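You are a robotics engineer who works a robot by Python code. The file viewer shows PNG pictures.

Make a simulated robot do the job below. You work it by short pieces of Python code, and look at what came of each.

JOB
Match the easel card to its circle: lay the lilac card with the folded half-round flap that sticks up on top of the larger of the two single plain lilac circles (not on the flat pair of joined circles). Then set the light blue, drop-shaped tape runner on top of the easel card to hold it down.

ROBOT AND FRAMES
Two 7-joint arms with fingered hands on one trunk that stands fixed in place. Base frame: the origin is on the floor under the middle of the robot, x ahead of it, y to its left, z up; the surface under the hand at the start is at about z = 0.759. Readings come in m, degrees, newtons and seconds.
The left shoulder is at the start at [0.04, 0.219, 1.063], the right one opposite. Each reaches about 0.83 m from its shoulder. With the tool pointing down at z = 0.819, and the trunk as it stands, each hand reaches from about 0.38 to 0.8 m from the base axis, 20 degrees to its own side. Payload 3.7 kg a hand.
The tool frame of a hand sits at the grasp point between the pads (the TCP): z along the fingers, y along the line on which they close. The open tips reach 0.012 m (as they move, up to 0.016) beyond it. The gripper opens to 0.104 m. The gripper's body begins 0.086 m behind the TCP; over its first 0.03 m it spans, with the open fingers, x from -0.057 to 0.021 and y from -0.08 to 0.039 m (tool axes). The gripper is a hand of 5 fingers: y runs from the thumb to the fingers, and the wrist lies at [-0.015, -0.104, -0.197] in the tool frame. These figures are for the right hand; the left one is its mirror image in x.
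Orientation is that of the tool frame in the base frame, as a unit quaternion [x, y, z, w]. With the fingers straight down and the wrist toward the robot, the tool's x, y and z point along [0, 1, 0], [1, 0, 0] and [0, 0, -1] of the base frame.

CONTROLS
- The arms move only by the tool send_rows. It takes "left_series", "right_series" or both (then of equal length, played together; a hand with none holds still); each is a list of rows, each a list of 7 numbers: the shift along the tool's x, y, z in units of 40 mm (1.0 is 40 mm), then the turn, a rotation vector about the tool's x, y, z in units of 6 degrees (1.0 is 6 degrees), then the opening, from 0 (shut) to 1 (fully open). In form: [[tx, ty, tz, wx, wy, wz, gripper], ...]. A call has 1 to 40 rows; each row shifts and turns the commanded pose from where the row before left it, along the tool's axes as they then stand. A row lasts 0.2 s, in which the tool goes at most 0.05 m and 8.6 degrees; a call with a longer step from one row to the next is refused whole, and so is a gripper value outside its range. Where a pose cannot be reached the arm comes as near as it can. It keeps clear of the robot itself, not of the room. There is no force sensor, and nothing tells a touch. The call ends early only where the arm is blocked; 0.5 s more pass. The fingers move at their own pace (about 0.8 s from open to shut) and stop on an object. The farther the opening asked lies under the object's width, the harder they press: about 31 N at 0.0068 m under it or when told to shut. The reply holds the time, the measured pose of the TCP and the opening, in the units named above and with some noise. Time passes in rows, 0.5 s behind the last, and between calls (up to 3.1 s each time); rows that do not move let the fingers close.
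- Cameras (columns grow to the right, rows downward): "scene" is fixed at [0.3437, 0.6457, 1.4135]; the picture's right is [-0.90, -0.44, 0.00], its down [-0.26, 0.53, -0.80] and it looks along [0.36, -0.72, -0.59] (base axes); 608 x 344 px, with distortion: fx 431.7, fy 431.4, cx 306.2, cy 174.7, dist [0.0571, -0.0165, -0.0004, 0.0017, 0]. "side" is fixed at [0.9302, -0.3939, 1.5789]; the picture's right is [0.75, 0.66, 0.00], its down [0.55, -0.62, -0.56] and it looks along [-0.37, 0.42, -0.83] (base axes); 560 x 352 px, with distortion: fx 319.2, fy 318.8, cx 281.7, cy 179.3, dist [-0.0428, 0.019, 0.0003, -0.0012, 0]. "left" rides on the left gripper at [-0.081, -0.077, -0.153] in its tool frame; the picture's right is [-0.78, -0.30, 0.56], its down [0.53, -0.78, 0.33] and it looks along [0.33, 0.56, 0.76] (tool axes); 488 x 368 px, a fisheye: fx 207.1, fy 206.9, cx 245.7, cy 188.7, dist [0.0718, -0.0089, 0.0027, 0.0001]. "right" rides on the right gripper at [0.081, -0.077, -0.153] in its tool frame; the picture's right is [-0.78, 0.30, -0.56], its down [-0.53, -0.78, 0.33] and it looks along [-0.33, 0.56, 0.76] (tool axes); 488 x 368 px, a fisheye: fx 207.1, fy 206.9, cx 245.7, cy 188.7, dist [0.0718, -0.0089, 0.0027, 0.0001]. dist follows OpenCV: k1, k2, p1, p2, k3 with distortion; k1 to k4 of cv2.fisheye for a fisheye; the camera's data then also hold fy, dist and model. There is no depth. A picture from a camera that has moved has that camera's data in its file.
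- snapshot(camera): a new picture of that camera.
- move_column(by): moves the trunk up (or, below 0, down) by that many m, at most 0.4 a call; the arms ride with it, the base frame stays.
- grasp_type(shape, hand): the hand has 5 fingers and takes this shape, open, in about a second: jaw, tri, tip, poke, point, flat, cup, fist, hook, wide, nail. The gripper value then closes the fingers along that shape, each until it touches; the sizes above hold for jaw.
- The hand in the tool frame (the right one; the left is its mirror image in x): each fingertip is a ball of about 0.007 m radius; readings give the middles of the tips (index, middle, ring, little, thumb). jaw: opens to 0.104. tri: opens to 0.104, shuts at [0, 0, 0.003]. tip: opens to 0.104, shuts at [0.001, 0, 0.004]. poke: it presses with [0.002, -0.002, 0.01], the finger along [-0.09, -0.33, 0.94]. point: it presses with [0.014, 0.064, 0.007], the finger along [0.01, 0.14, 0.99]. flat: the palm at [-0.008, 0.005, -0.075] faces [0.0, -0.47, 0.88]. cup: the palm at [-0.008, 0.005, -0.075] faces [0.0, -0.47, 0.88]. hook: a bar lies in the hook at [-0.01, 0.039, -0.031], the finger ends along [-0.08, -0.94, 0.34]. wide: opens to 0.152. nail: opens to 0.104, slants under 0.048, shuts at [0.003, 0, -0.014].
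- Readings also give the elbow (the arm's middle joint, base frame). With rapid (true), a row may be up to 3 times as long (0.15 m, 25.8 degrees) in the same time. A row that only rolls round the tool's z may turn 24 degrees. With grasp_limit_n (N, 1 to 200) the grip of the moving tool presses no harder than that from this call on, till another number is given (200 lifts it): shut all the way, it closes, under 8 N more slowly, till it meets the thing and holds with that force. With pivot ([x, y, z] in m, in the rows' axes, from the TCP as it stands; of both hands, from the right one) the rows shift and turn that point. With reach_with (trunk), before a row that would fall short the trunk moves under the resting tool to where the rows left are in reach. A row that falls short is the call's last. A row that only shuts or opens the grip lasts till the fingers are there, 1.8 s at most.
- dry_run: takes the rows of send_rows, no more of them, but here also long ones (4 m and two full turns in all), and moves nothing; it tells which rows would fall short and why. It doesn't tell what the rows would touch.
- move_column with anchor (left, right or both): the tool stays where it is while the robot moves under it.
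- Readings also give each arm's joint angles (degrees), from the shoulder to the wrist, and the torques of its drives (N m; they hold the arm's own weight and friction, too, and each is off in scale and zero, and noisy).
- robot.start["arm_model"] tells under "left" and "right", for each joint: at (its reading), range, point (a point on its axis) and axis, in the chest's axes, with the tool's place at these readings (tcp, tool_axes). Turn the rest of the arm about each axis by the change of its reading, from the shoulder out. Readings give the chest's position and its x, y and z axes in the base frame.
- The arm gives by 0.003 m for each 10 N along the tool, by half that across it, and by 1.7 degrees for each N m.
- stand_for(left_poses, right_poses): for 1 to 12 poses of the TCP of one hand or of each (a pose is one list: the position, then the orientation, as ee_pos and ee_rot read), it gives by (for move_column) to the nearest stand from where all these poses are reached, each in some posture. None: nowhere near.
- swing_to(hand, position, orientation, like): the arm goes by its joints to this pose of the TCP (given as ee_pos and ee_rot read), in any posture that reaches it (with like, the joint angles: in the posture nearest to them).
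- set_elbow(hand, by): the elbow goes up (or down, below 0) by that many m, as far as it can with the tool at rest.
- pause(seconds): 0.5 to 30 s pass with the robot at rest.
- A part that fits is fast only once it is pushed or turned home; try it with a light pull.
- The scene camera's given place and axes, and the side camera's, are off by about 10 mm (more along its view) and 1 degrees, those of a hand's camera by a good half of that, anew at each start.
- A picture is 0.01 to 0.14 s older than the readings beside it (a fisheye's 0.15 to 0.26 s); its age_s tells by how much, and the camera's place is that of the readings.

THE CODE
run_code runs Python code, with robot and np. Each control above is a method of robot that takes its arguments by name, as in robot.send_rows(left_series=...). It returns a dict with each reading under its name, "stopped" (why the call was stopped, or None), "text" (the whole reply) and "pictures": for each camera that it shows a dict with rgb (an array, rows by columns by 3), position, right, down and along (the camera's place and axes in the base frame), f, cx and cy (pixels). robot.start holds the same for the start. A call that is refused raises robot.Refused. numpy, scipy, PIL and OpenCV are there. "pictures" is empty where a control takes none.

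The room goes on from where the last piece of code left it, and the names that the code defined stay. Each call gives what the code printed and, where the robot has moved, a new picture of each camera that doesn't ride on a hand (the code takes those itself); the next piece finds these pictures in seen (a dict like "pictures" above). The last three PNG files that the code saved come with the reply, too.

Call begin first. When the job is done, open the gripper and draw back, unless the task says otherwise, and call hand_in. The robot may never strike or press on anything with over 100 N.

Request:
begin()

```text
The code runs in /workdir/runs/start0.
t: 0.0
left_ee_pos: [0.4464, 0.2274, 0.9859]
left_ee_rot: [0.708, 0.707, -0.001, 0.0]
left_finger_gap: 0.1037
left_shape: jaw
left_fingertips: [[-0.0062, 0.0587, 0.0031], [0.011, 0.059, 0.0042], [0.0286, 0.06, 0.0006], [0.0424, 0.0568, -0.019], [-0.0003, -0.0592, 0.0019]]
left_joint angles: [73.1, 52.3, -42.2, 123.9, 64.9, -106.3, 54.6]
left_joint torques: [10.35, 2.22, 5.22, -0.92, -0.66, 0.59, -0.02]
left_elbow: [0.2403, 0.4628, 1.0153]
right_ee_pos: [0.549, -0.1032, 1.0539]
right_ee_rot: [0.707, 0.707, 0.0, -0.001]
right_finger_gap: 0.1034
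right_shape: jaw
right_fingertips: [[0.0051, 0.0576, 0.0031], [-0.0103, 0.0593, 0.0038], [-0.028, 0.0596, -0.0014], [-0.0424, 0.0571, -0.0193], [-0.0007, -0.0585, 0.0017]]
right_joint angles: [99.4, 27.9, -67.3, 91.1, -114.3, 98.6, -123.5]
right_joint torques: [15.48, 0.13, 6.95, -0.87, -0.71, -0.45, 0.05]
right_elbow: [0.324, -0.3506, 1.1166]
trunk travel left (down, up): [-0.3, 0.171]
chest position: [0.0024, 0.0015, 1.0624]
chest axes: [[1.0, -0.0002, -0.002], [0.0002, 1.0, -0.0007], [0.002, 0.0007, 1.0]]
at 0 s; pictures: scene, side
```

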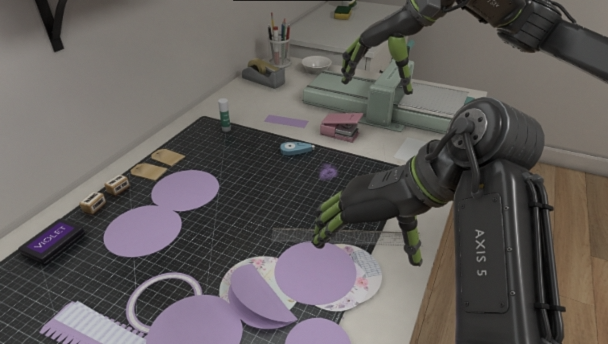

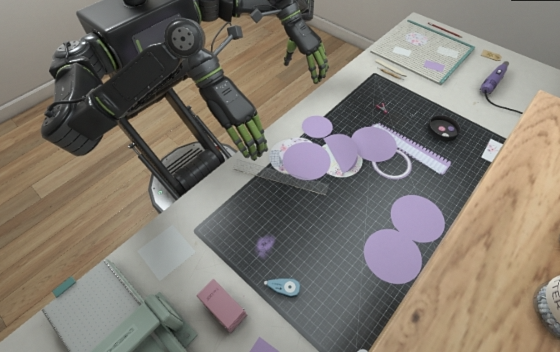

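```python
from PIL import Image
import cv2
def save(p,name,scale=2,crop=None):
    im=Image.fromarray(p['rgb'] if isinstance(p,dict) else p)
    if crop: im=im.crop(crop)
    im=im.resize((int(im.width*scale),int(im.height*scale)),Image.LANCZOS)
    im.save(name)
print(robot.start.keys())
P=robot.start['pictures']
for k,v in P.items(): print(k,{a:b for a,b in v.items() if a!='rgb'})
save(P['scene'],'scene.png',4,(90,150,430,344))
save(P['side'],'side.png',5,(230,90,480,300))
r=robot.snapshot(camera='left')
print(r['text'])
pl=r['pictures']['left']
print({a:b for a,b in pl.items() if a!='rgb'})
save(pl,'left.png',2.5)
print(robot.start['arm_model'])
```

```text
dict_keys(['stopped', 'text', 't', 'left_ee_pos', 'left_ee_rot', 'left_finger_gap', 'left_shape', 'left_fingertips', 'left_joint angles', 'left_joint torques', 'left_elbow', 'right_ee_pos', 'right_ee_rot', 'right_finger_gap', 'right_shape', 'right_fingertips', 'right_joint angles', 'right_joint torques', 'right_elbow', 'trunk travel left (down, up)', 'chest position', 'chest axes', 'pictures', 'arm_model'])
scene {'position': array([0.3437, 0.6457, 1.4135]), 'right': array([-0.8964, -0.4431,  0.    ]), 'down': array([-0.2633,  0.5326, -0.8043]), 'along': array([ 0.3564, -0.7211, -0.5942]), 'f': 431.7, 'cx': 306.2, 'cy': 174.7, 'fy': 431.4, 'dist': array([ 0.0571, -0.0165, -0.0004,  0.0017,  0.    ]), 'model': 'radial', 'age_s': 0.026}
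right {'position': array([ 0.4735, -0.0207,  1.2071]), 'right': array([ 0.2956, -0.7767,  0.5562]), 'down': array([-0.7772, -0.5341, -0.3327]), 'along': array([ 0.5554, -0.3339, -0.7616]), 'f': 207.1, 'cx': 245.7, 'cy': 188.7, 'fy': 206.9, 'dist': array([ 0.0718, -0.0089,  0.0027,  0.0001]), 'model': 'fisheye', 'age_s': 0.244}
left {'position': array([0.3687, 0.146 , 1.1374]), 'right': array([-0.2963, -0.7758, -0.557 ]), 'down': array([-0.7764,  0.5354, -0.3325]), 'along': array([ 0.5562,  0.3339, -0.761 ]), 'f': 207.1, 'cx': 245.7, 'cy': 188.7, 'fy': 206.9, 'dist': array([ 0.0718, -0.0089,  0.0027,  0.0001]), 'model': 'fisheye', 'age_s': 0.222}
side {'position': array([ 0.9302, -0.3939,  1.5789]), 'right': array([0.7476, 0.6642, 0.    ]), 'down': array([ 0.5507, -0.6199, -0.5589]), 'along': array([-0.3712,  0.4178, -0.8292]), 'f': 319.2, 'cx': 281.7, 'cy': 179.3, 'fy': 318.8, 'dist': array([-0.0428,  0.019 ,  0.0003, -0.0012,  0.    ]), 'model': 'radial', 'age_s': 0.021}
taken
{'position': array([0.3687, 0.146 , 1.1374]), 'right': array([-0.2963, -0.7758, -0.557 ]), 'down': array([-0.7764,  0.5354, -0.3325]), 'along': array([ 0.5562,  0.3339, -0.761 ]), 'f': 207.1, 'cx': 245.7, 'cy': 188.7, 'fy': 206.9, 'dist': array([ 0.0718, -0.0089,  0.0027,  0.0001]), 'model': 'fisheye', 'age_s': 0.222}
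{'left': {'at': [73.06, 52.28, -42.18, 123.91, 64.94, -106.29, 54.57], 'range': [[-66.0, 170.0], [-23.0, 147.0], [-147.0, 147.0], [2.0, 144.0], [-164.0, 164.0], [-115.0, 115.0], [-172.0, 172.0]], 'point': [[0.0379, 0.1499, 0.0008], [0.0379, 0.2184, 0.0008], [0.0937, 0.2937, -0.016], [0.2382, 0.4611, -0.0441], [0.2815, 0.3963, 0.0116], [0.3359, 0.2405, 0.1229], [0.3691, 0.2405, 0.0791]], 'axis': [[0.0, -1.0, -0.0007], [0.2894, -0.0007, 0.9572], [-0.5856, -0.7911, 0.1765], [0.3667, -0.4528, -0.8127], [-0.2732, 0.7827, -0.5593], [-0.6503, -0.5787, -0.4922], [-0.6037, 0.0005, 0.7972]], 'slides': [False, False, False, False, False, False, False], 'tcp': [0.4408, 0.2255, -0.0741], 'tool_axes': [[0.0012, 1.0, 0.0004], [1.0, -0.0012, 0.0024], [0.0024, 0.0004, -1.0]]}, 'right': {'at': [99.45, 27.93, -67.32, 91.15, -114.28, 98.61, -123.48], 'range': [[-66.0, 170.0], [-23.0, 147.0], [-147.0, 147.0], [2.0, 144.0], [-164.0, 164.0], [-115.0, 115.0], [-172.0, 172.0]], 'point': [[0.0379, -0.1513, 0.0006], [0.0379, -0.2199, 0.0005], [0.1208, -0.2645, 0.0144], [0.3215, -0.3522, 0.056], [0.3714, -0.284, 0.1012], [0.44, -0.1199, 0.1907], [0.4732, -0.1199, 0.1469]], 'axis': [[0.0, -1.0, -0.0007], [0.166, 0.0007, -0.9861], [0.8713, -0.4685, 0.1464], [-0.3313, -0.3413, 0.8796], [0.3446, 0.8241, 0.4496], [-0.6645, 0.5524, -0.5033], [0.604, 0.0005, -0.7969]], 'slides': [False, False, False, False, False, False, False], 'tcp': [0.545, -0.1048, -0.0062], 'tool_axes': [[0.0004, 1.0, 0.0009], [1.0, -0.0004, 0.0028], [0.0028, 0.0009, -1.0]]}}
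at 0 s; pictures: scene.png, side.png, left.png
```

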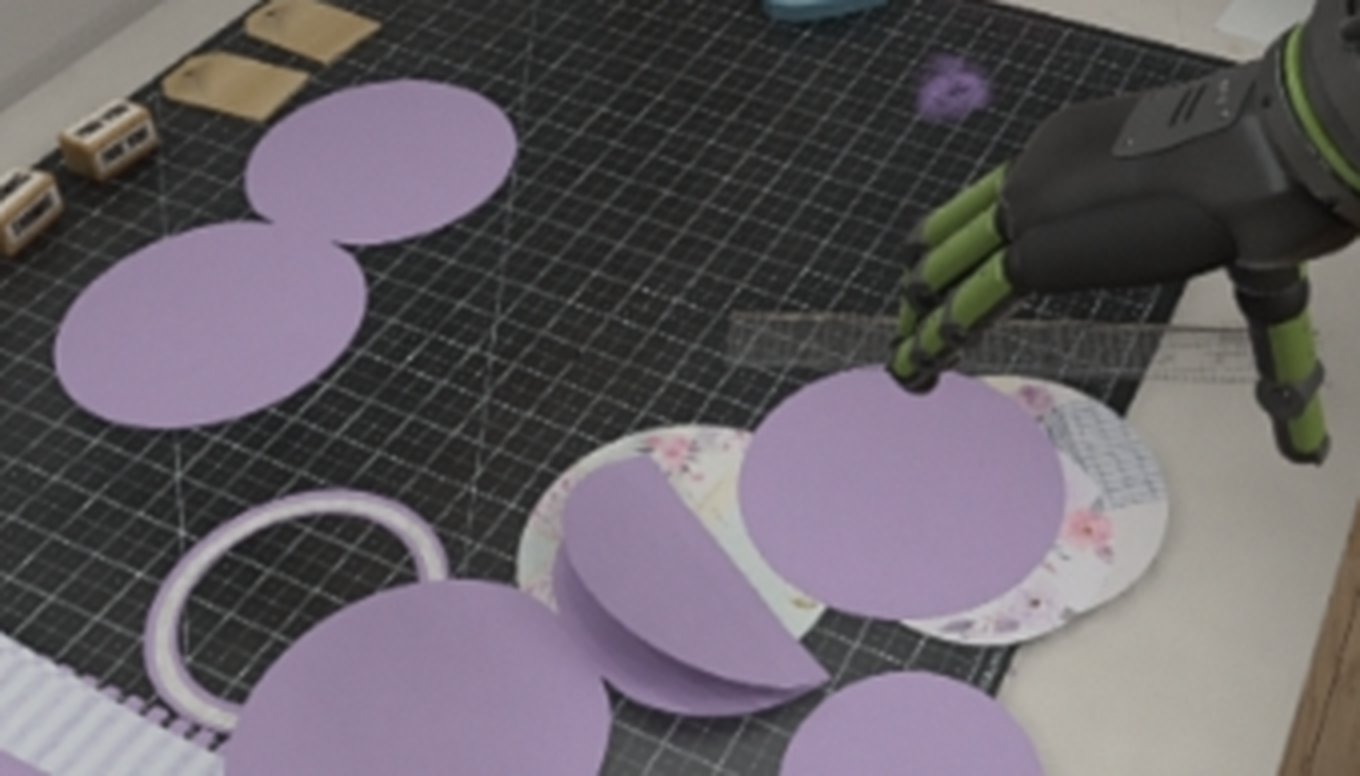

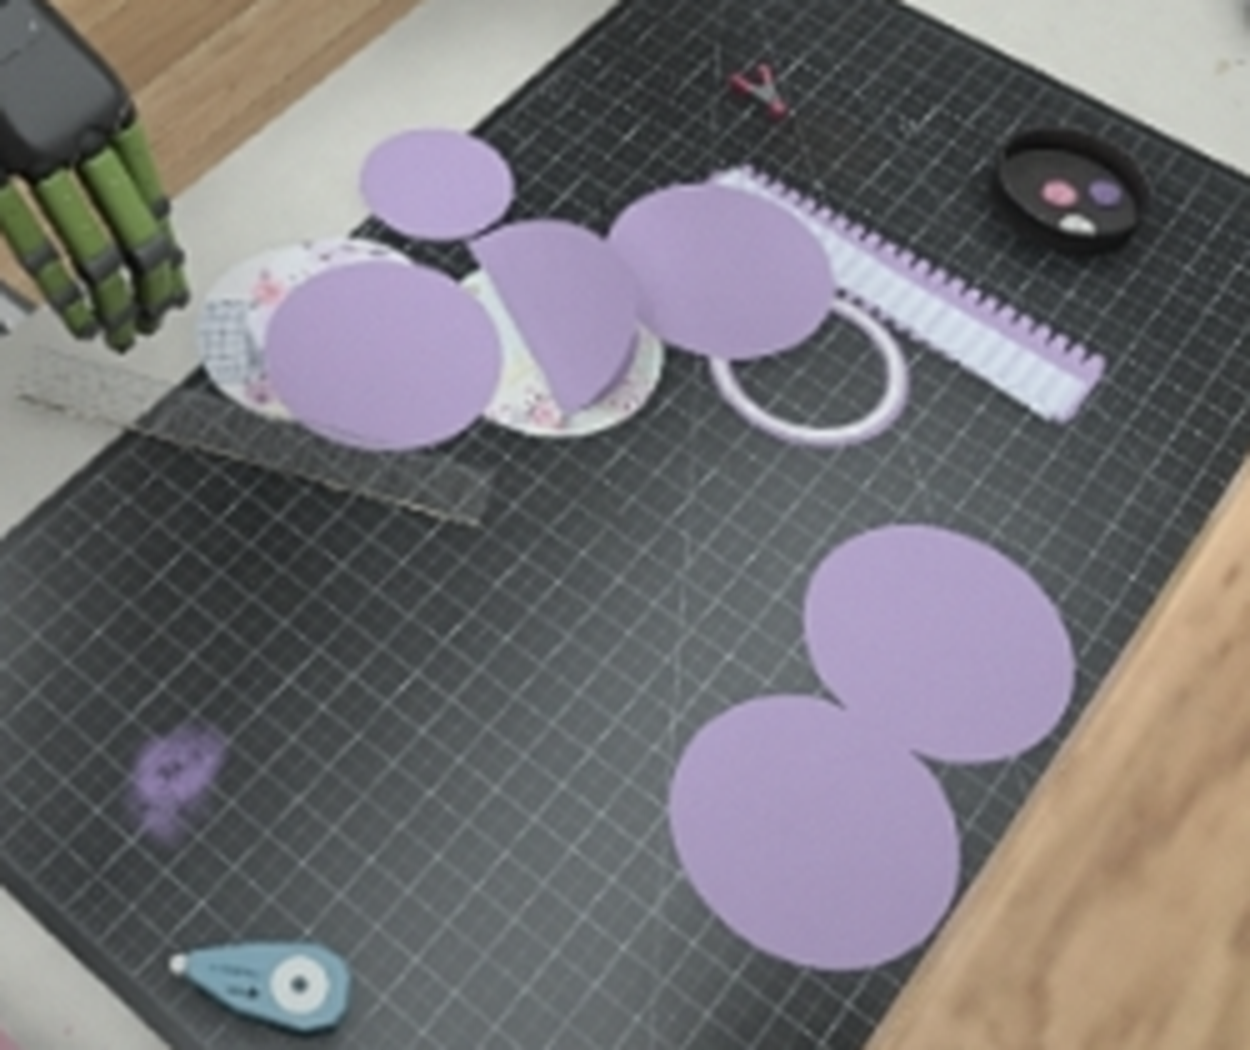

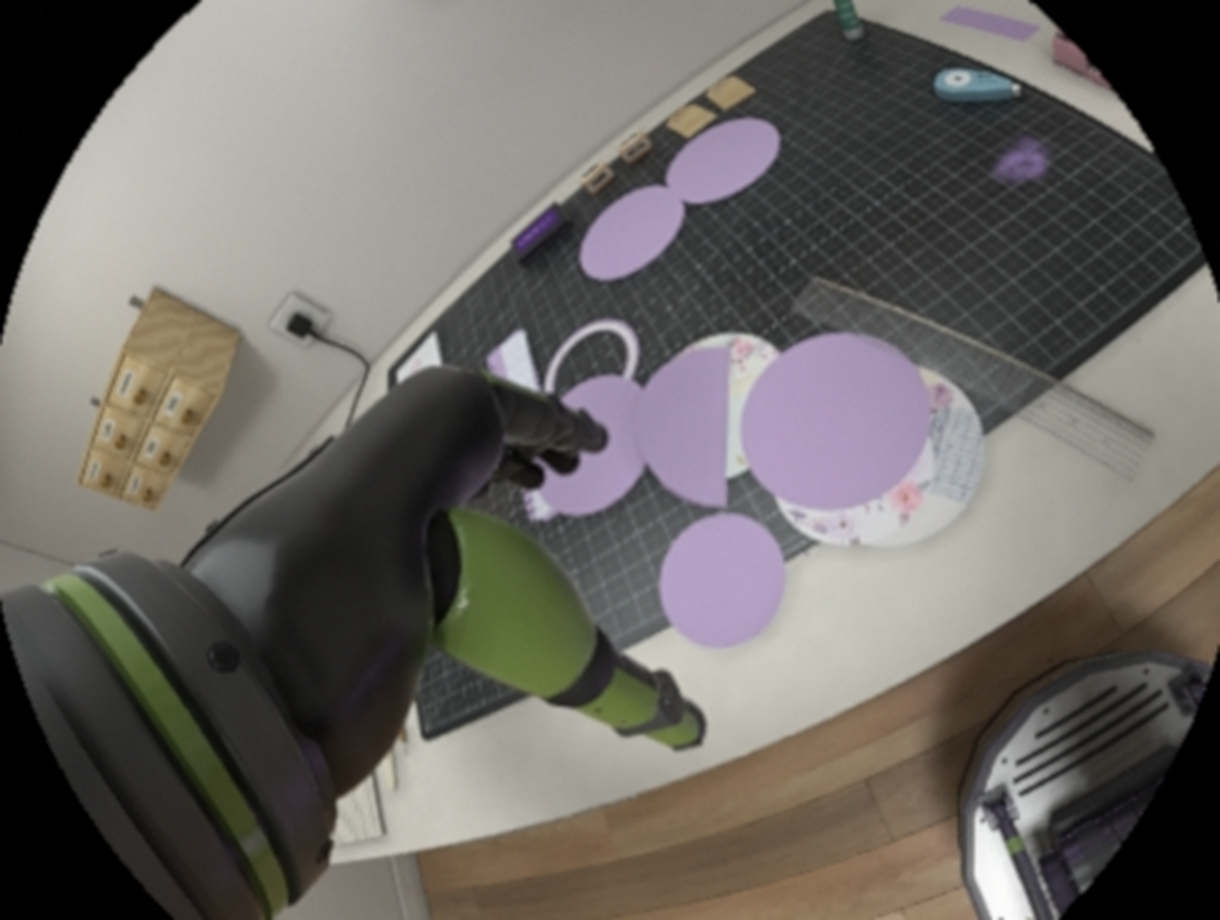

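```python
from scipy.spatial.transform import Rotation as Rot
def K(p): return np.array([[p['f'],0,p['cx']],[0,p['fy'],p['cy']],[0,0,1.]])
def Rc(p):
    M=np.array([p['right'],p['down'],p['along']],float)
    u,s,vt=np.linalg.svd(M); return u@vt
def proj(p,X):
    X=np.atleast_2d(np.array(X,float)); c=(X-p['position'])@Rc(p).T
    d=p['dist']
    if p['model']=='fisheye':
        r=np.hypot(c[:,0],c[:,1]); th=np.arctan2(r,c[:,2])
        td=th*(1+d[0]*th**2+d[1]*th**4+d[2]*th**6+d[3]*th**8)
        s=td/np.maximum(r,1e-9); x=c[:,0]*s; y=c[:,1]*s
    else:
        a=c[:,0]/c[:,2]; b=c[:,1]/c[:,2]; r2=a*a+b*b
        k=1+d[0]*r2+d[1]*r2**2+d[4]*r2**3
        x=a*k+2*d[2]*a*b+d[3]*(r2+2*a*a); y=b*k+d[2]*(r2+2*b*b)+2*d[3]*a*b
    return np.stack([x*p['f']+p['cx'],y*p['fy']+p['cy']],1)
def ray(p,uv):
    uv=np.atleast_2d(np.array(uv,float))
    if p['model']=='fisheye':
        x=(uv[:,0]-p['cx'])/p['f']; y=(uv[:,1]-p['cy'])/p['fy']; td=np.hypot(x,y); th=td.copy(); d=p['dist']
        for i in range(30):
            f=th*(1+d[0]*th**2+d[1]*th**4+d[2]*th**6+d[3]*th**8)-td
            g=1+3*d[0]*th**2+5*d[1]*th**4+7*d[2]*th**6+9*d[3]*th**8
            th-=f/g
        s=np.sin(th)/np.maximum(td,1e-9); c=np.stack([x*s,y*s,np.cos(th)],1)
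    else:
        n=cv2.undistortPoints(uv.reshape(-1,1,2),K(p),np.array(p['dist'],float)).reshape(-1,2)
        c=np.c_[n,np.ones(len(n))]; c/=np.linalg.norm(c,axis=1)[:,None]
    return c@Rc(p)
def onz(p,uv,z=0.76):
    d=ray(p,uv); t=(z-p['position'][2])/d[:,2]; return p['position']+d*t[:,None]
def tri(obs):
    A=np.zeros((3,3));b=np.zeros(3)
    for p,uv in obs:
        d=ray(p,uv)[0]; M=np.eye(3)-np.outer(d,d); A+=M;b+=M@p['position']
    X=np.linalg.solve(A,b)
    return X,[np.round(proj(p,X)[0]-np.array(uv),1) for p,uv in obs]
def topview(p,xr=(0.3,0.75),yr=(-0.05,0.45),z=0.76,res=0.0005,grid=0.05):
    xs=np.arange(xr[1],xr[0],-res); ys=np.arange(yr[1],yr[0],-res)
    Y,X=np.meshgrid(ys,xs)
    uv=proj(p,np.stack([X.ravel(),Y.ravel(),np.full(X.size,z)],1)).astype(np.float32)
    im=cv2.remap(p['rgb'],uv[:,0].reshape(X.shape),uv[:,1].reshape(X.shape),cv2.INTER_CUBIC)
    if grid:
        for x in np.arange(np.ceil(xr[0]/grid)*grid,xr[1],grid):
            r=int(round((xr[1]-x)/res)); cv2.line(im,(0,r),(12,r),(255,255,0),1); cv2.putText(im,'%.2f'%x,(14,r+4),0,0.4,(255,255,0),1)
            for y in np.arange(np.ceil(yr[0]/grid)*grid,yr[1],grid):
                c=int(round((yr[1]-y)/res)); cv2.drawMarker(im,(c,r),(255,255,0),cv2.MARKER_CROSS,6,1)
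        for y in np.arange(np.ceil(yr[0]/grid)*grid,yr[1],grid):
            c=int(round((yr[1]-y)/res)); cv2.putText(im,'%.2f'%y,(c-14,12),0,0.4,(255,255,0),1)
    return im
for k in ['scene','side','left']:
    save(topview(P[k]),k+'_top.png',1)
```

```text
at 0 s; pictures: scene_top.png, side_top.png, left_top.png
```

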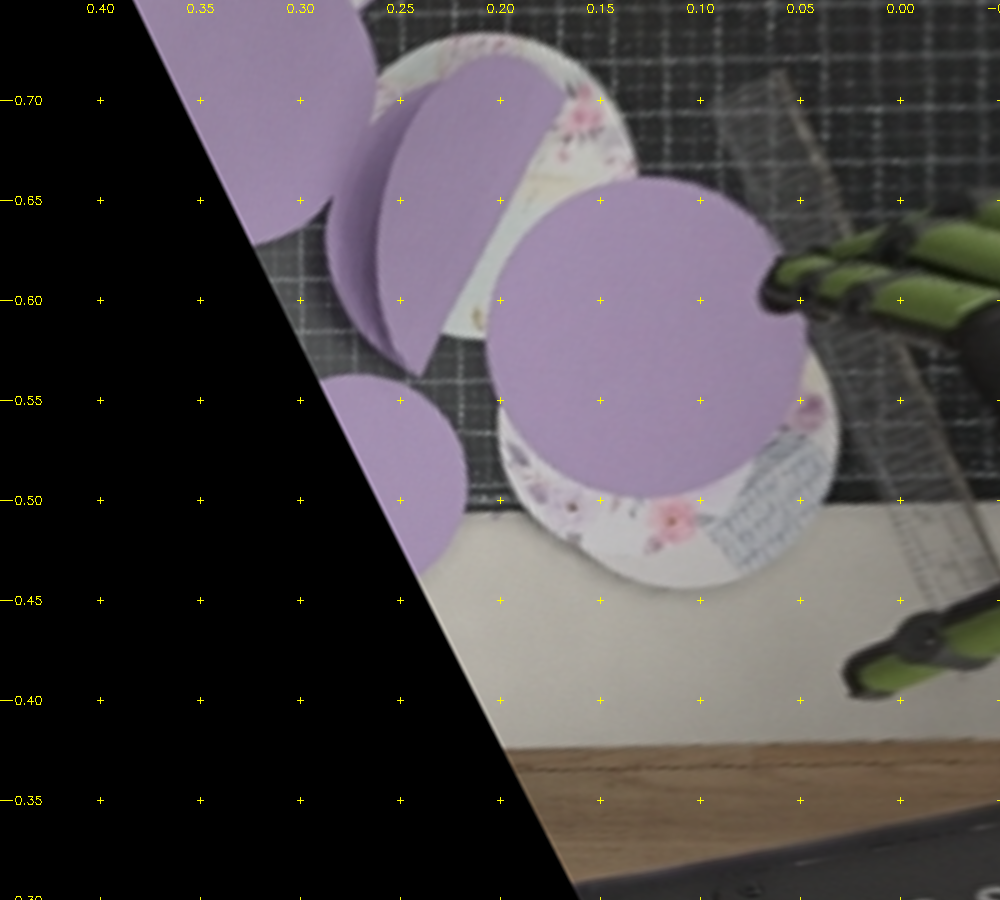

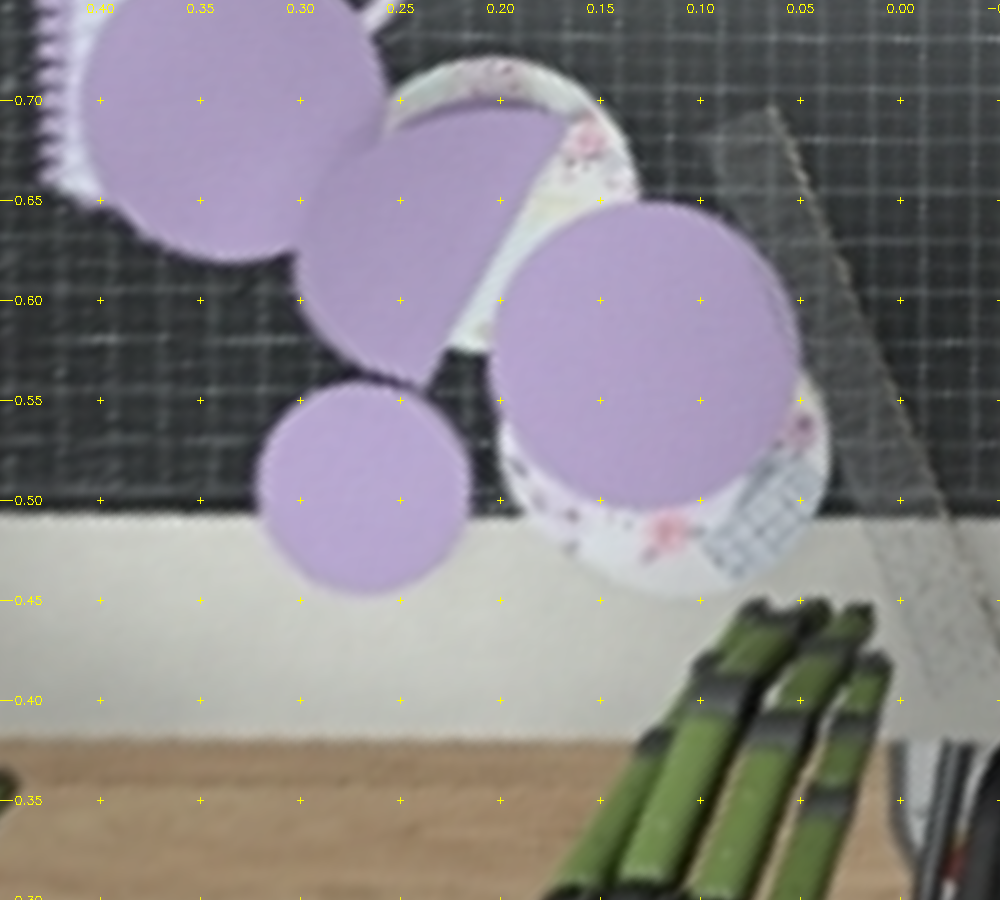

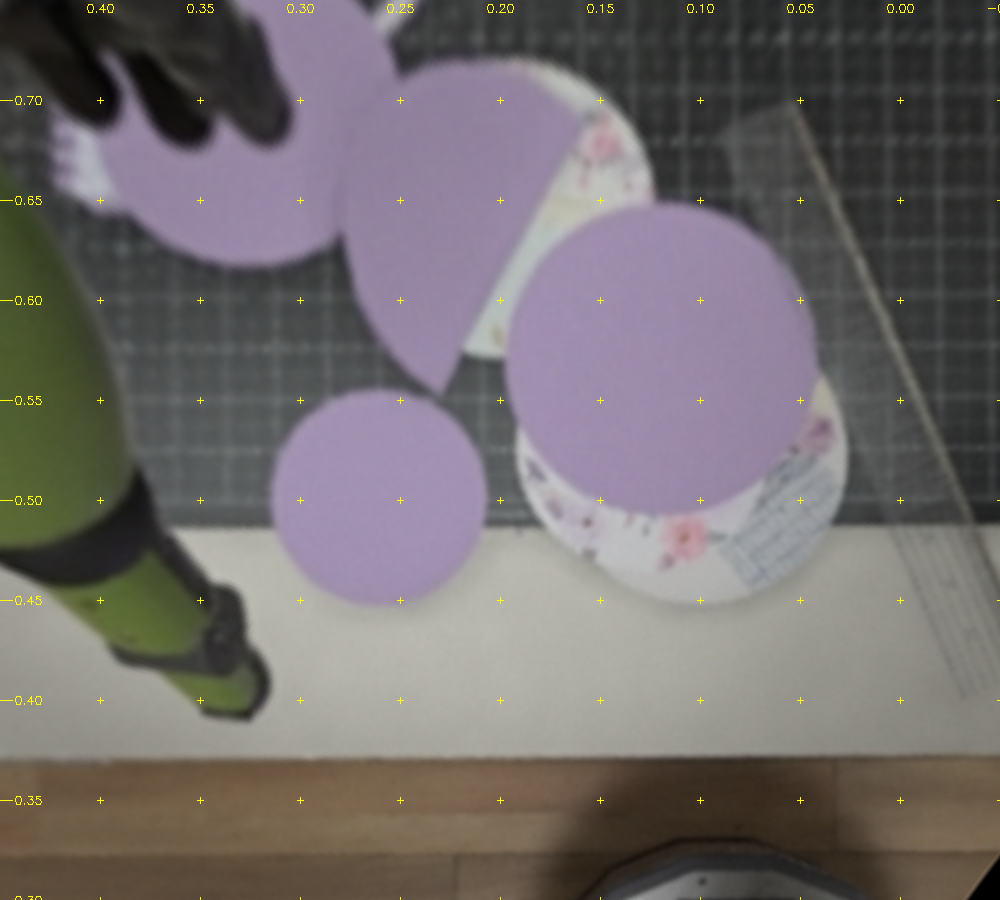

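```python
save(topview(P['side'],(0.35,1.15),(-0.45,0.75),res=0.001,grid=0.1),'side_top.png',1)
save(topview(P['scene'],(0.35,1.15),(-0.45,0.75),res=0.001,grid=0.1),'scene_top.png',1)
save(P['right'],'right.png',2.5)
```

```text
at 0 s; pictures: side_top.png, scene_top.png, right.png
```

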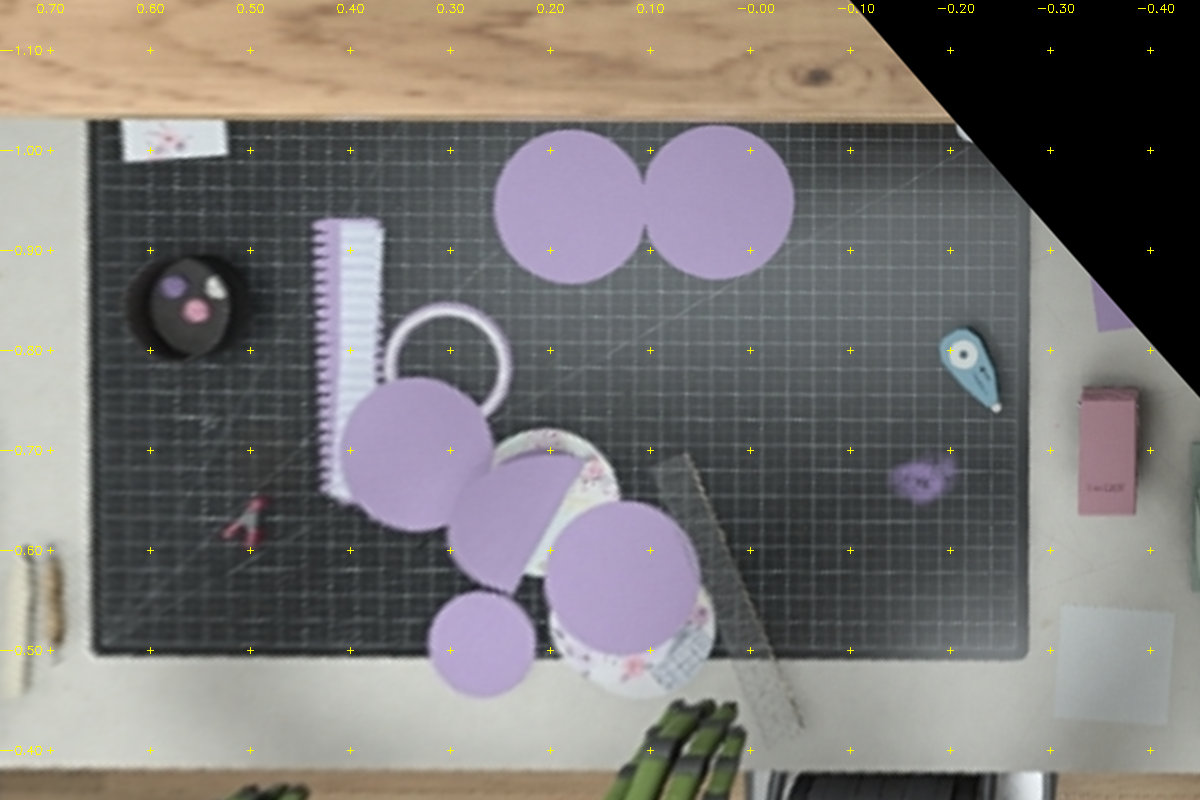

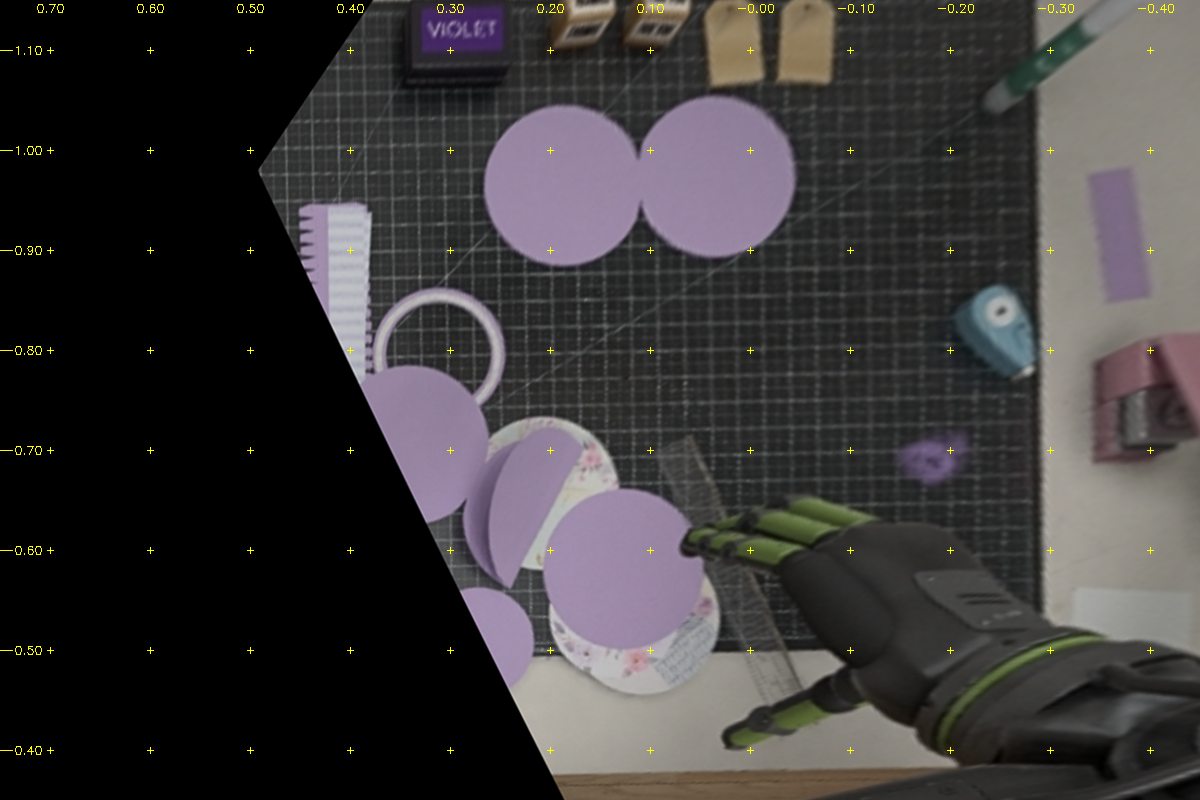

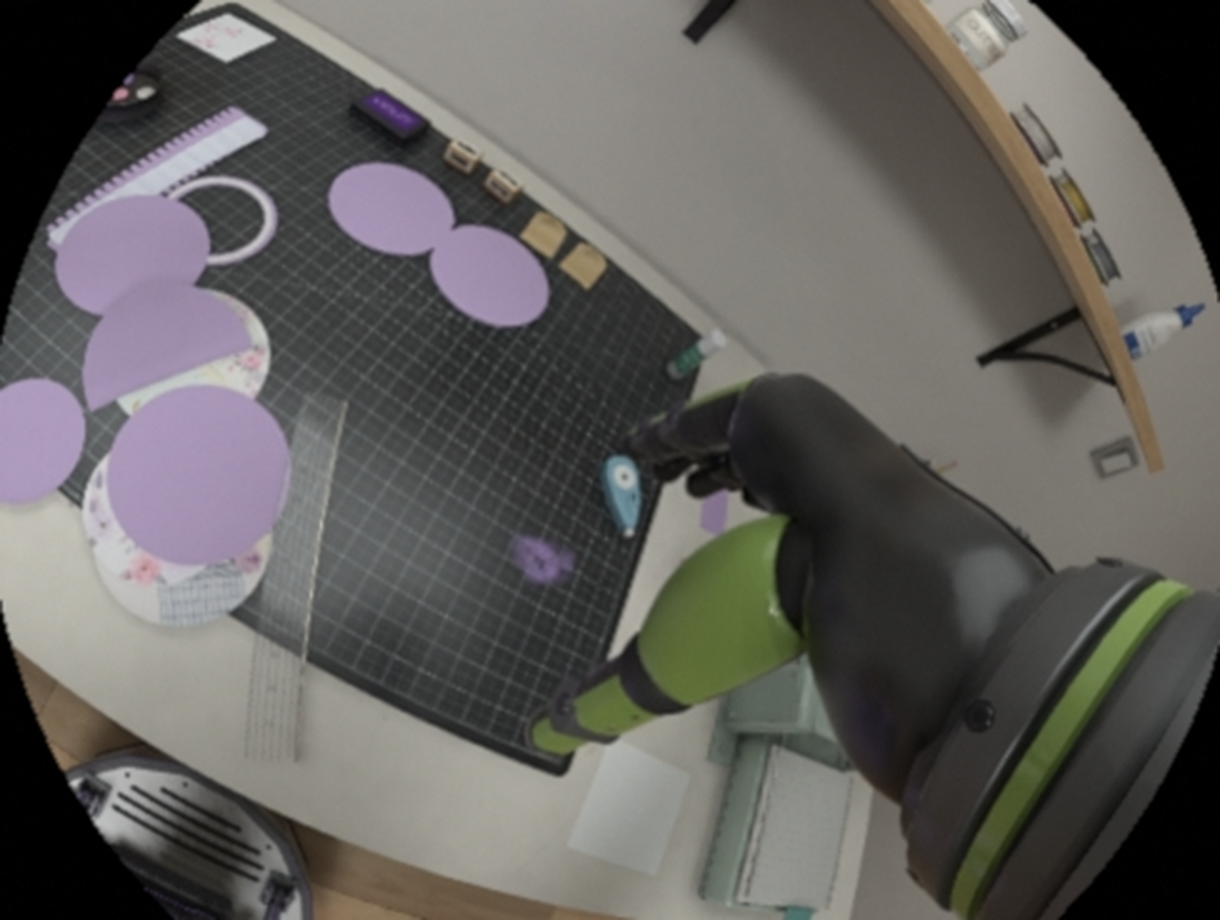

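```python
from scipy.optimize import least_squares
AM=robot.start['arm_model']
CH0=np.array(robot.start['chest position']); CA=np.array(robot.start['chest axes'])
def fk(hand,q,dz=0.0,full=False):
    m=AM[hand]; R=np.eye(3); t=np.zeros(3); pts=[]
    for i in range(7):
        a=np.array(m['axis'][i]); a=a/np.linalg.norm(a); p=np.array(m['point'][i])
        pts.append(R@p+t)
        Ri=Rot.from_rotvec(a*np.radians(q[i]-m['at'][i])).as_matrix()
        t=R@(p-Ri@p)+t; R=R@Ri
    pos=R@np.array(m['tcp'])+t; Rt=R@np.array(m['tool_axes']).T
    W=lambda v: CH0+np.array([0,0,dz])+CA.T@v
    Rt=CA.T@Rt; u,s,vt=np.linalg.svd(Rt); Rt=u@vt
    if full: return W(pos),Rt,np.array([W(p) for p in pts])
    return W(pos),Rt
def ik(hand,pos,R,dz=0.0,q0=None,n=12,seed=0,margin=3):
    rg=np.array(AM[hand]['range']); lo=rg[:,0]+margin; hi=rg[:,1]-margin; rs=np.random.RandomState(seed); out=[]
    for k in range(n):
        s=np.clip(q0,lo+.1,hi-.1) if (k==0 and q0 is not None) else rs.uniform(lo,hi)
        def f(q):
            p,Rq=fk(hand,q,dz); return np.r_[(p-pos)*5,Rot.from_matrix(R.T@Rq).as_rotvec()]
        r=least_squares(f,s,bounds=(lo,hi),max_nfev=60,x_scale=50)
        out.append((np.linalg.norm(r.fun),r.x))
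    out.sort(key=lambda a:a[0]); return out
S={'r':robot.start}
def pose(hand,r=None):
    r=r or S['r']; return np.array(r[hand+'_ee_pos']),Rot.from_quat(r[hand+'_ee_rot']).as_matrix()
GR={'left':1.0,'right':1.0}
def mkrows(p0,R0,p1,R1,g0,g1,step=0.03,astep=6.0,nmin=1):
    rv=Rot.from_matrix(R0.T@R1).as_rotvec()
    n=max(nmin,int(np.ceil(np.linalg.norm(p1-p0)/step)),int(np.ceil(np.degrees(np.linalg.norm(rv))/astep)))
    rows=[]
    for k in range(n):
        Rk=R0@Rot.from_rotvec(rv*k/n).as_matrix()
        rows.append(list(Rk.T@(p1-p0)/n/0.04)+list(np.degrees(rv)/n/6)+[float(np.clip(g0+(g1-g0)*(k+1)/n,0,1))])
    return [[float(x) for x in r] for r in rows]
def rep(hand,r=None):
    r=r or S['r']
    print(hand,'pos',r[hand+'_ee_pos'],'rot',r[hand+'_ee_rot'],'gap',r[hand+'_finger_gap'],'q',r[hand+'_joint angles'],'elbow',r[hand+'_elbow'],'stopped',r['stopped'])
def goto(hand,p1=None,R1=None,g=None,step=0.03,astep=6.0,nmin=1,dry=False,**kw):
    p0,R0=pose(hand); p1=p0 if p1 is None else np.array(p1,float); R1=R0 if R1 is None else R1
    g=GR[hand] if g is None else g
    rows=mkrows(p0,R0,p1,R1,GR[hand],g,step,astep,nmin)
    if dry:
        r=robot.dry_run(**{hand+'_series':rows[:40]}); print(r['text']); return r
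    for i in range(0,len(rows),40):
        r=robot.send_rows(**{hand+'_series':rows[i:i+40]},**kw); S['r']=r
        if r['stopped']: break
    GR[hand]=g; rep(hand)
    p,R=pose(hand); print(' err mm',np.round((p-p1)*1000,1),'deg',np.round(np.degrees(Rot.from_matrix(R@R1.T).as_rotvec()),1))
    return r
def snap(c): return robot.snapshot(camera=c)['pictures'][c]
np.set_printoptions(precision=4,suppress=True,linewidth=160)
print(fk('left',robot.start['left_joint angles'],full=True))
a=np.radians(27); fv=np.array([0.89,-0.456,0]); fv/=np.linalg.norm(fv); uv_=np.cross([0,0,1],fv); ez=np.array([0,0,1.])
sv=uv_*np.cos(a)+ez*np.sin(a); nv=np.cross(fv,sv); C=np.array([0.624,0.2,0.763])
for top in ['thumb','fingers']:
  for phi in [45,60,70,80]:
    ph=np.radians(phi); zt=np.cos(ph)*fv-np.sin(ph)*sv; yt=-nv if top=='thumb' else nv
    R=np.stack([np.cross(yt,zt),yt,zt],1)
    ax=np.cross(zt,-ez); ax/=np.linalg.norm(ax); R=Rot.from_rotvec(ax*np.radians(10 if top=='thumb' else 25)).as_matrix()@R
    p=C+0.062*(sv*np.sin(np.radians(75))-fv*np.cos(np.radians(75)))
    for dz in [0,-0.1]:
        o=ik('left',p,R,dz,n=8)
        print(top,phi,dz,[(round(e,3),np.round(q).astype(int).tolist()) for e,q in o[:3]])
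```

```text
(array([0.4433, 0.2271, 0.9875]), array([[ 0.0001,  1.    ,  0.0012],
       [ 1.    , -0.0001, -0.0001],
       [-0.0001,  0.0012, -1.    ]]), array([[0.0403, 0.1514, 1.063 ],
       [0.0403, 0.2199, 1.063 ],
       [0.0961, 0.2952, 1.0461],
       [0.2406, 0.4626, 1.0177],
       [0.284 , 0.3978, 1.0733],
       [0.3386, 0.2421, 1.1846],
       [0.3717, 0.2421, 1.1408]]))
thumb 45 0 [(np.float64(0.0), [70, 46, -73, 68, -91, 61, -66]), (np.float64(0.0), [105, 38, -142, 68, -35, 34, -84]), (np.float64(0.002), [58, -10, 50, 68, 161, 100, -117])]
thumb 45 -0.1 [(np.float64(0.0), [55, 13, 9, 71, 25, -110, 95]), (np.float64(0.0), [79, 48, -70, 71, -90, 73, -62]), (np.float64(0.0), [86, -18, 83, 71, -56, -97, 49])]
thumb 60 0 [(np.float64(0.0), [69, -7, 61, 52, 145, 99, -129]), (np.float64(0.0), [72, -8, 67, 52, -41, -97, 49]), (np.float64(0.0), [70, 37, -64, 52, -93, 77, -85])]
thumb 60 -0.1 [(np.float64(0.0), [80, 38, -62, 54, 88, -87, 99]), (np.float64(0.0), [113, 32, -142, 54, -29, 61, -96]), (np.float64(0.0), [81, 39, -67, 54, -89, 85, -81])]
thumb 70 0 [(np.float64(0.0), [76, 30, -69, 36, -90, 83, -99]), (np.float64(0.0), [75, -2, 66, 36, -44, -97, 49]), (np.float64(0.0), [64, 14, 1, 36, 24, -100, 70])]
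thumb 70 -0.1 [(np.float64(0.0), [73, 12, 6, 40, 18, -112, 71]), (np.float64(0.0), [85, 32, -67, 40, -90, 93, -94]), (np.float64(0.0), [82, -2, 57, 40, 140, 108, -128])]
thumb 80 0 [(np.float64(0.018), [83, 16, -82, 8, -80, 87, -119]), (np.float64(0.018), [81, 9, 63, 7, 135, 91, -126]), (np.float64(0.018), [81, 10, 50, 7, 148, 91, -125])]
thumb 80 -0.1 [(np.float64(0.005), [95, 16, -123, 8, -42, 95, -118]), (np.float64(0.005), [90, 10, 54, 7, 142, 100, -123]), (np.float64(0.005), [90, 10, 50, 7, 146, 101, -123])]
fingers 45 0 [(np.float64(0.126), [68, 26, -63, 8, -31, 92, 56]), (np.float64(0.126), [68, 25, -50, 8, 136, -93, -123]), (np.float64(0.126), [72, 26, -117, 8, -159, -92, -127])]
fingers 45 -0.1 [(np.float64(0.046), [79, 27, -74, 8, -22, 97, 65]), (np.float64(0.046), [78, 27, -72, 8, 156, -97, -115]), (np.float64(0.046), [81, 27, -118, 8, -160, -97, -118])]
fingers 60 0 [(np.float64(0.253), [76, 24, -139, 8, 34, 96, 54]), (np.float64(0.254), [71, 25, -66, 8, 143, -96, -121]), (np.float64(0.254), [75, 24, -128, 8, -156, -96, -125])]
fingers 60 -0.1 [(np.float64(0.185), [81, 26, -82, 8, -21, 101, 67]), (np.float64(0.186), [81, 26, -82, 8, 159, -101, -113]), (np.float64(0.186), [84, 25, -125, 8, -160, -101, -116])]
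fingers 70 0 [(np.float64(0.336), [77, 23, -125, 8, 15, 99, 56]), (np.float64(0.336), [72, 23, -52, 8, 124, -100, -120]), (np.float64(0.336), [77, 23, -129, 8, -161, -99, -124])]
fingers 70 -0.1 [(np.float64(0.275), [85, 24, -124, 8, 15, 104, 65]), (np.float64(0.275), [83, 25, -84, 8, 157, -104, -113]), (np.float64(0.275), [86, 24, -133, 8, -156, -105, -116])]
fingers 80 0 [(np.float64(0.418), [77, 23, -98, 8, -15, 101, 58]), (np.float64(0.418), [75, 23, -68, 8, 135, -102, -120]), (np.float64(0.418), [79, 22, -136, 8, -159, -101, -125])]
fingers 80 -0.1 [(np.float64(0.363), [84, 24, -81, 8, -30, 108, 68]), (np.float64(0.363), [82, 23, -50, 8, 120, -109, -111]), (np.float64(0.363), [80, 21, -8, 8, 79, -112, -110])]
at 0 s; pictures: none, as the robot has not moved
```

```python
LP=[pl]
Rdown=np.array([[0,1,0],[1,0,0],[0,0,-1.]]).T
goto('left',[0.52,0.40,0.86],Rdown)
robot.pause(seconds=0.5)
p=snap('left'); LP.append(p); save(p,'left.png',2.5)
save(topview(p,(0.45,0.85),(0.0,0.45)),'left_top.png',1)
```

```text
left pos [0.5169, 0.3979, 0.8591] rot [0.708, 0.707, -0.001, 0.0] gap 0.1035 q [52.3, 70.9, -44.5, 101.2, 64.6, -67.6, 26.1] elbow [0.1427, 0.5132, 1.007] stopped None
 err mm [-3.1 -2.1 -0.9] deg [-0.1  0.1 -0.1]
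at 3 s; pictures: scene, side, left.png, left_top.png
```

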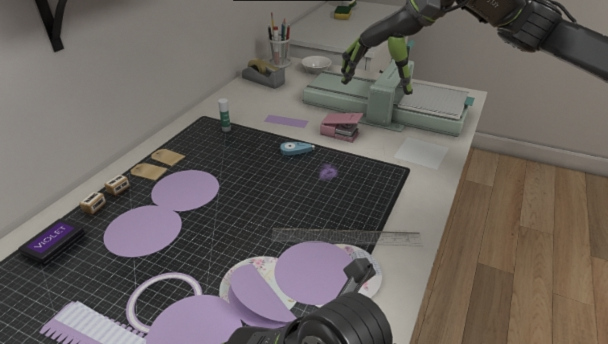

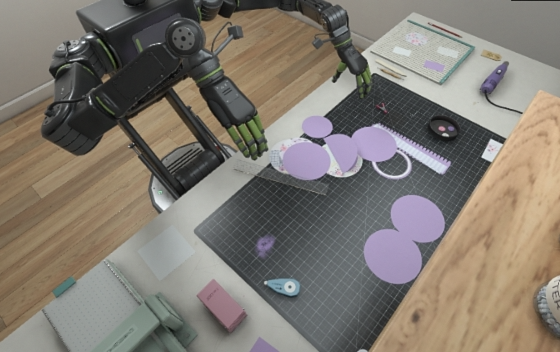

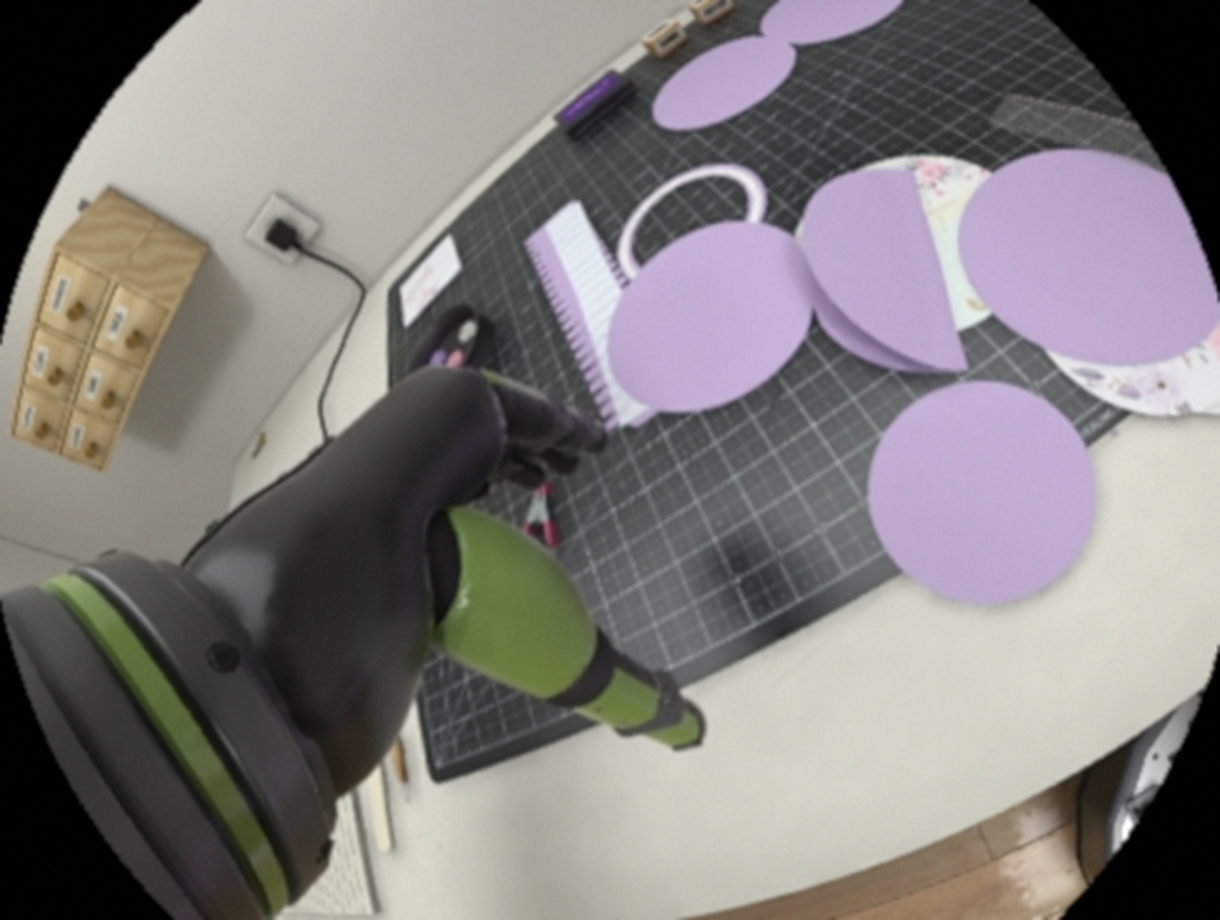

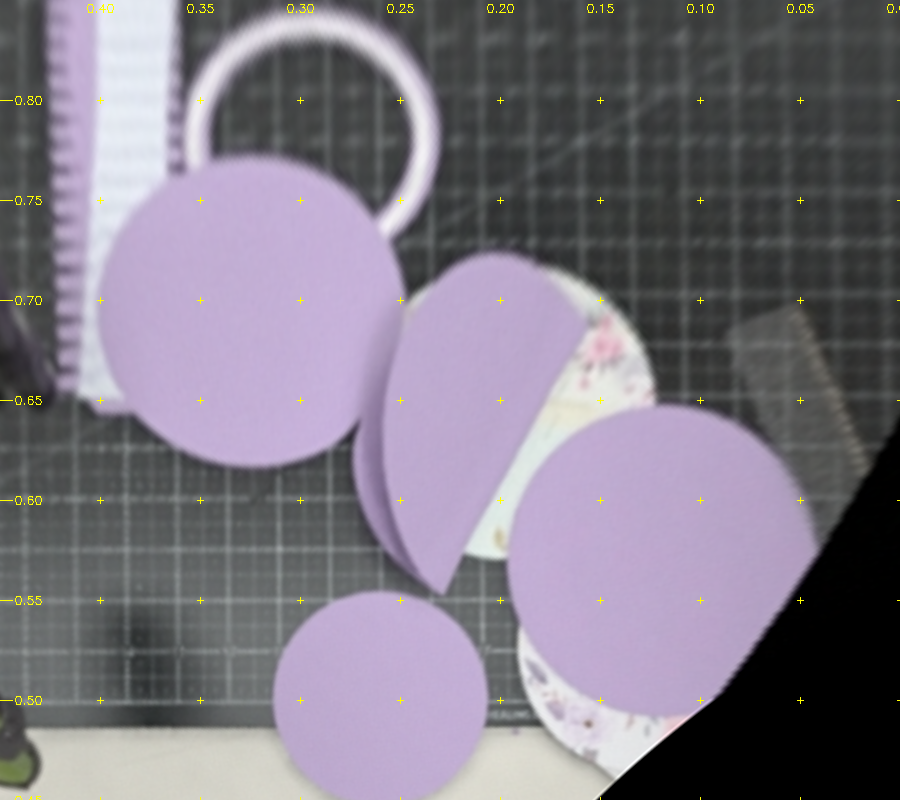

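```python
def Rz(d): return Rot.from_euler('z',d,degrees=True).as_matrix()
def still(cam='left'):
    S['r']=robot.pause(seconds=0.5); p=snap(cam); p['tool']=pose(cam); return p
goto('left',[0.55,0.20,0.88],Rz(40)@Rdown)
p=still(); LP.append(p); save(p,'left1.png',2)
goto('left',[0.58,0.27,0.88],Rz(85)@Rdown)
p=still(); LP.append(p); save(p,'left2.png',2)
save(np.hstack([topview(q,(0.42,0.82),(0.0,0.42),res=0.0006) for q in LP[-2:]]),'left_top.png',1)
```

```text
left pos [0.5509, 0.2012, 0.8784] rot [0.421, 0.907, 0.002, 0.001] gap 0.1035 q [67.9, 31.4, -57.4, 99.7, 33.0, -113.6, 83.4] elbow [0.3049, 0.3695, 0.9696] stopped None
 err mm [ 0.9  1.2 -1.6] deg [ 0.2 -0.2  0.2]
left pos [0.5792, 0.2708, 0.8838] rot [0.044, 0.999, -0.002, -0.001] gap 0.1035 q [89.6, 28.8, -84.7, 72.2, 56.7, -115.9, 119.7] elbow [0.3279, 0.3579, 1.0582] stopped None
 err mm [-0.8  0.8  3.8] deg [-0.2  0.1 -0. ]
at 9 s; pictures: scene, side, left1.png, left2.png, left_top.png
```

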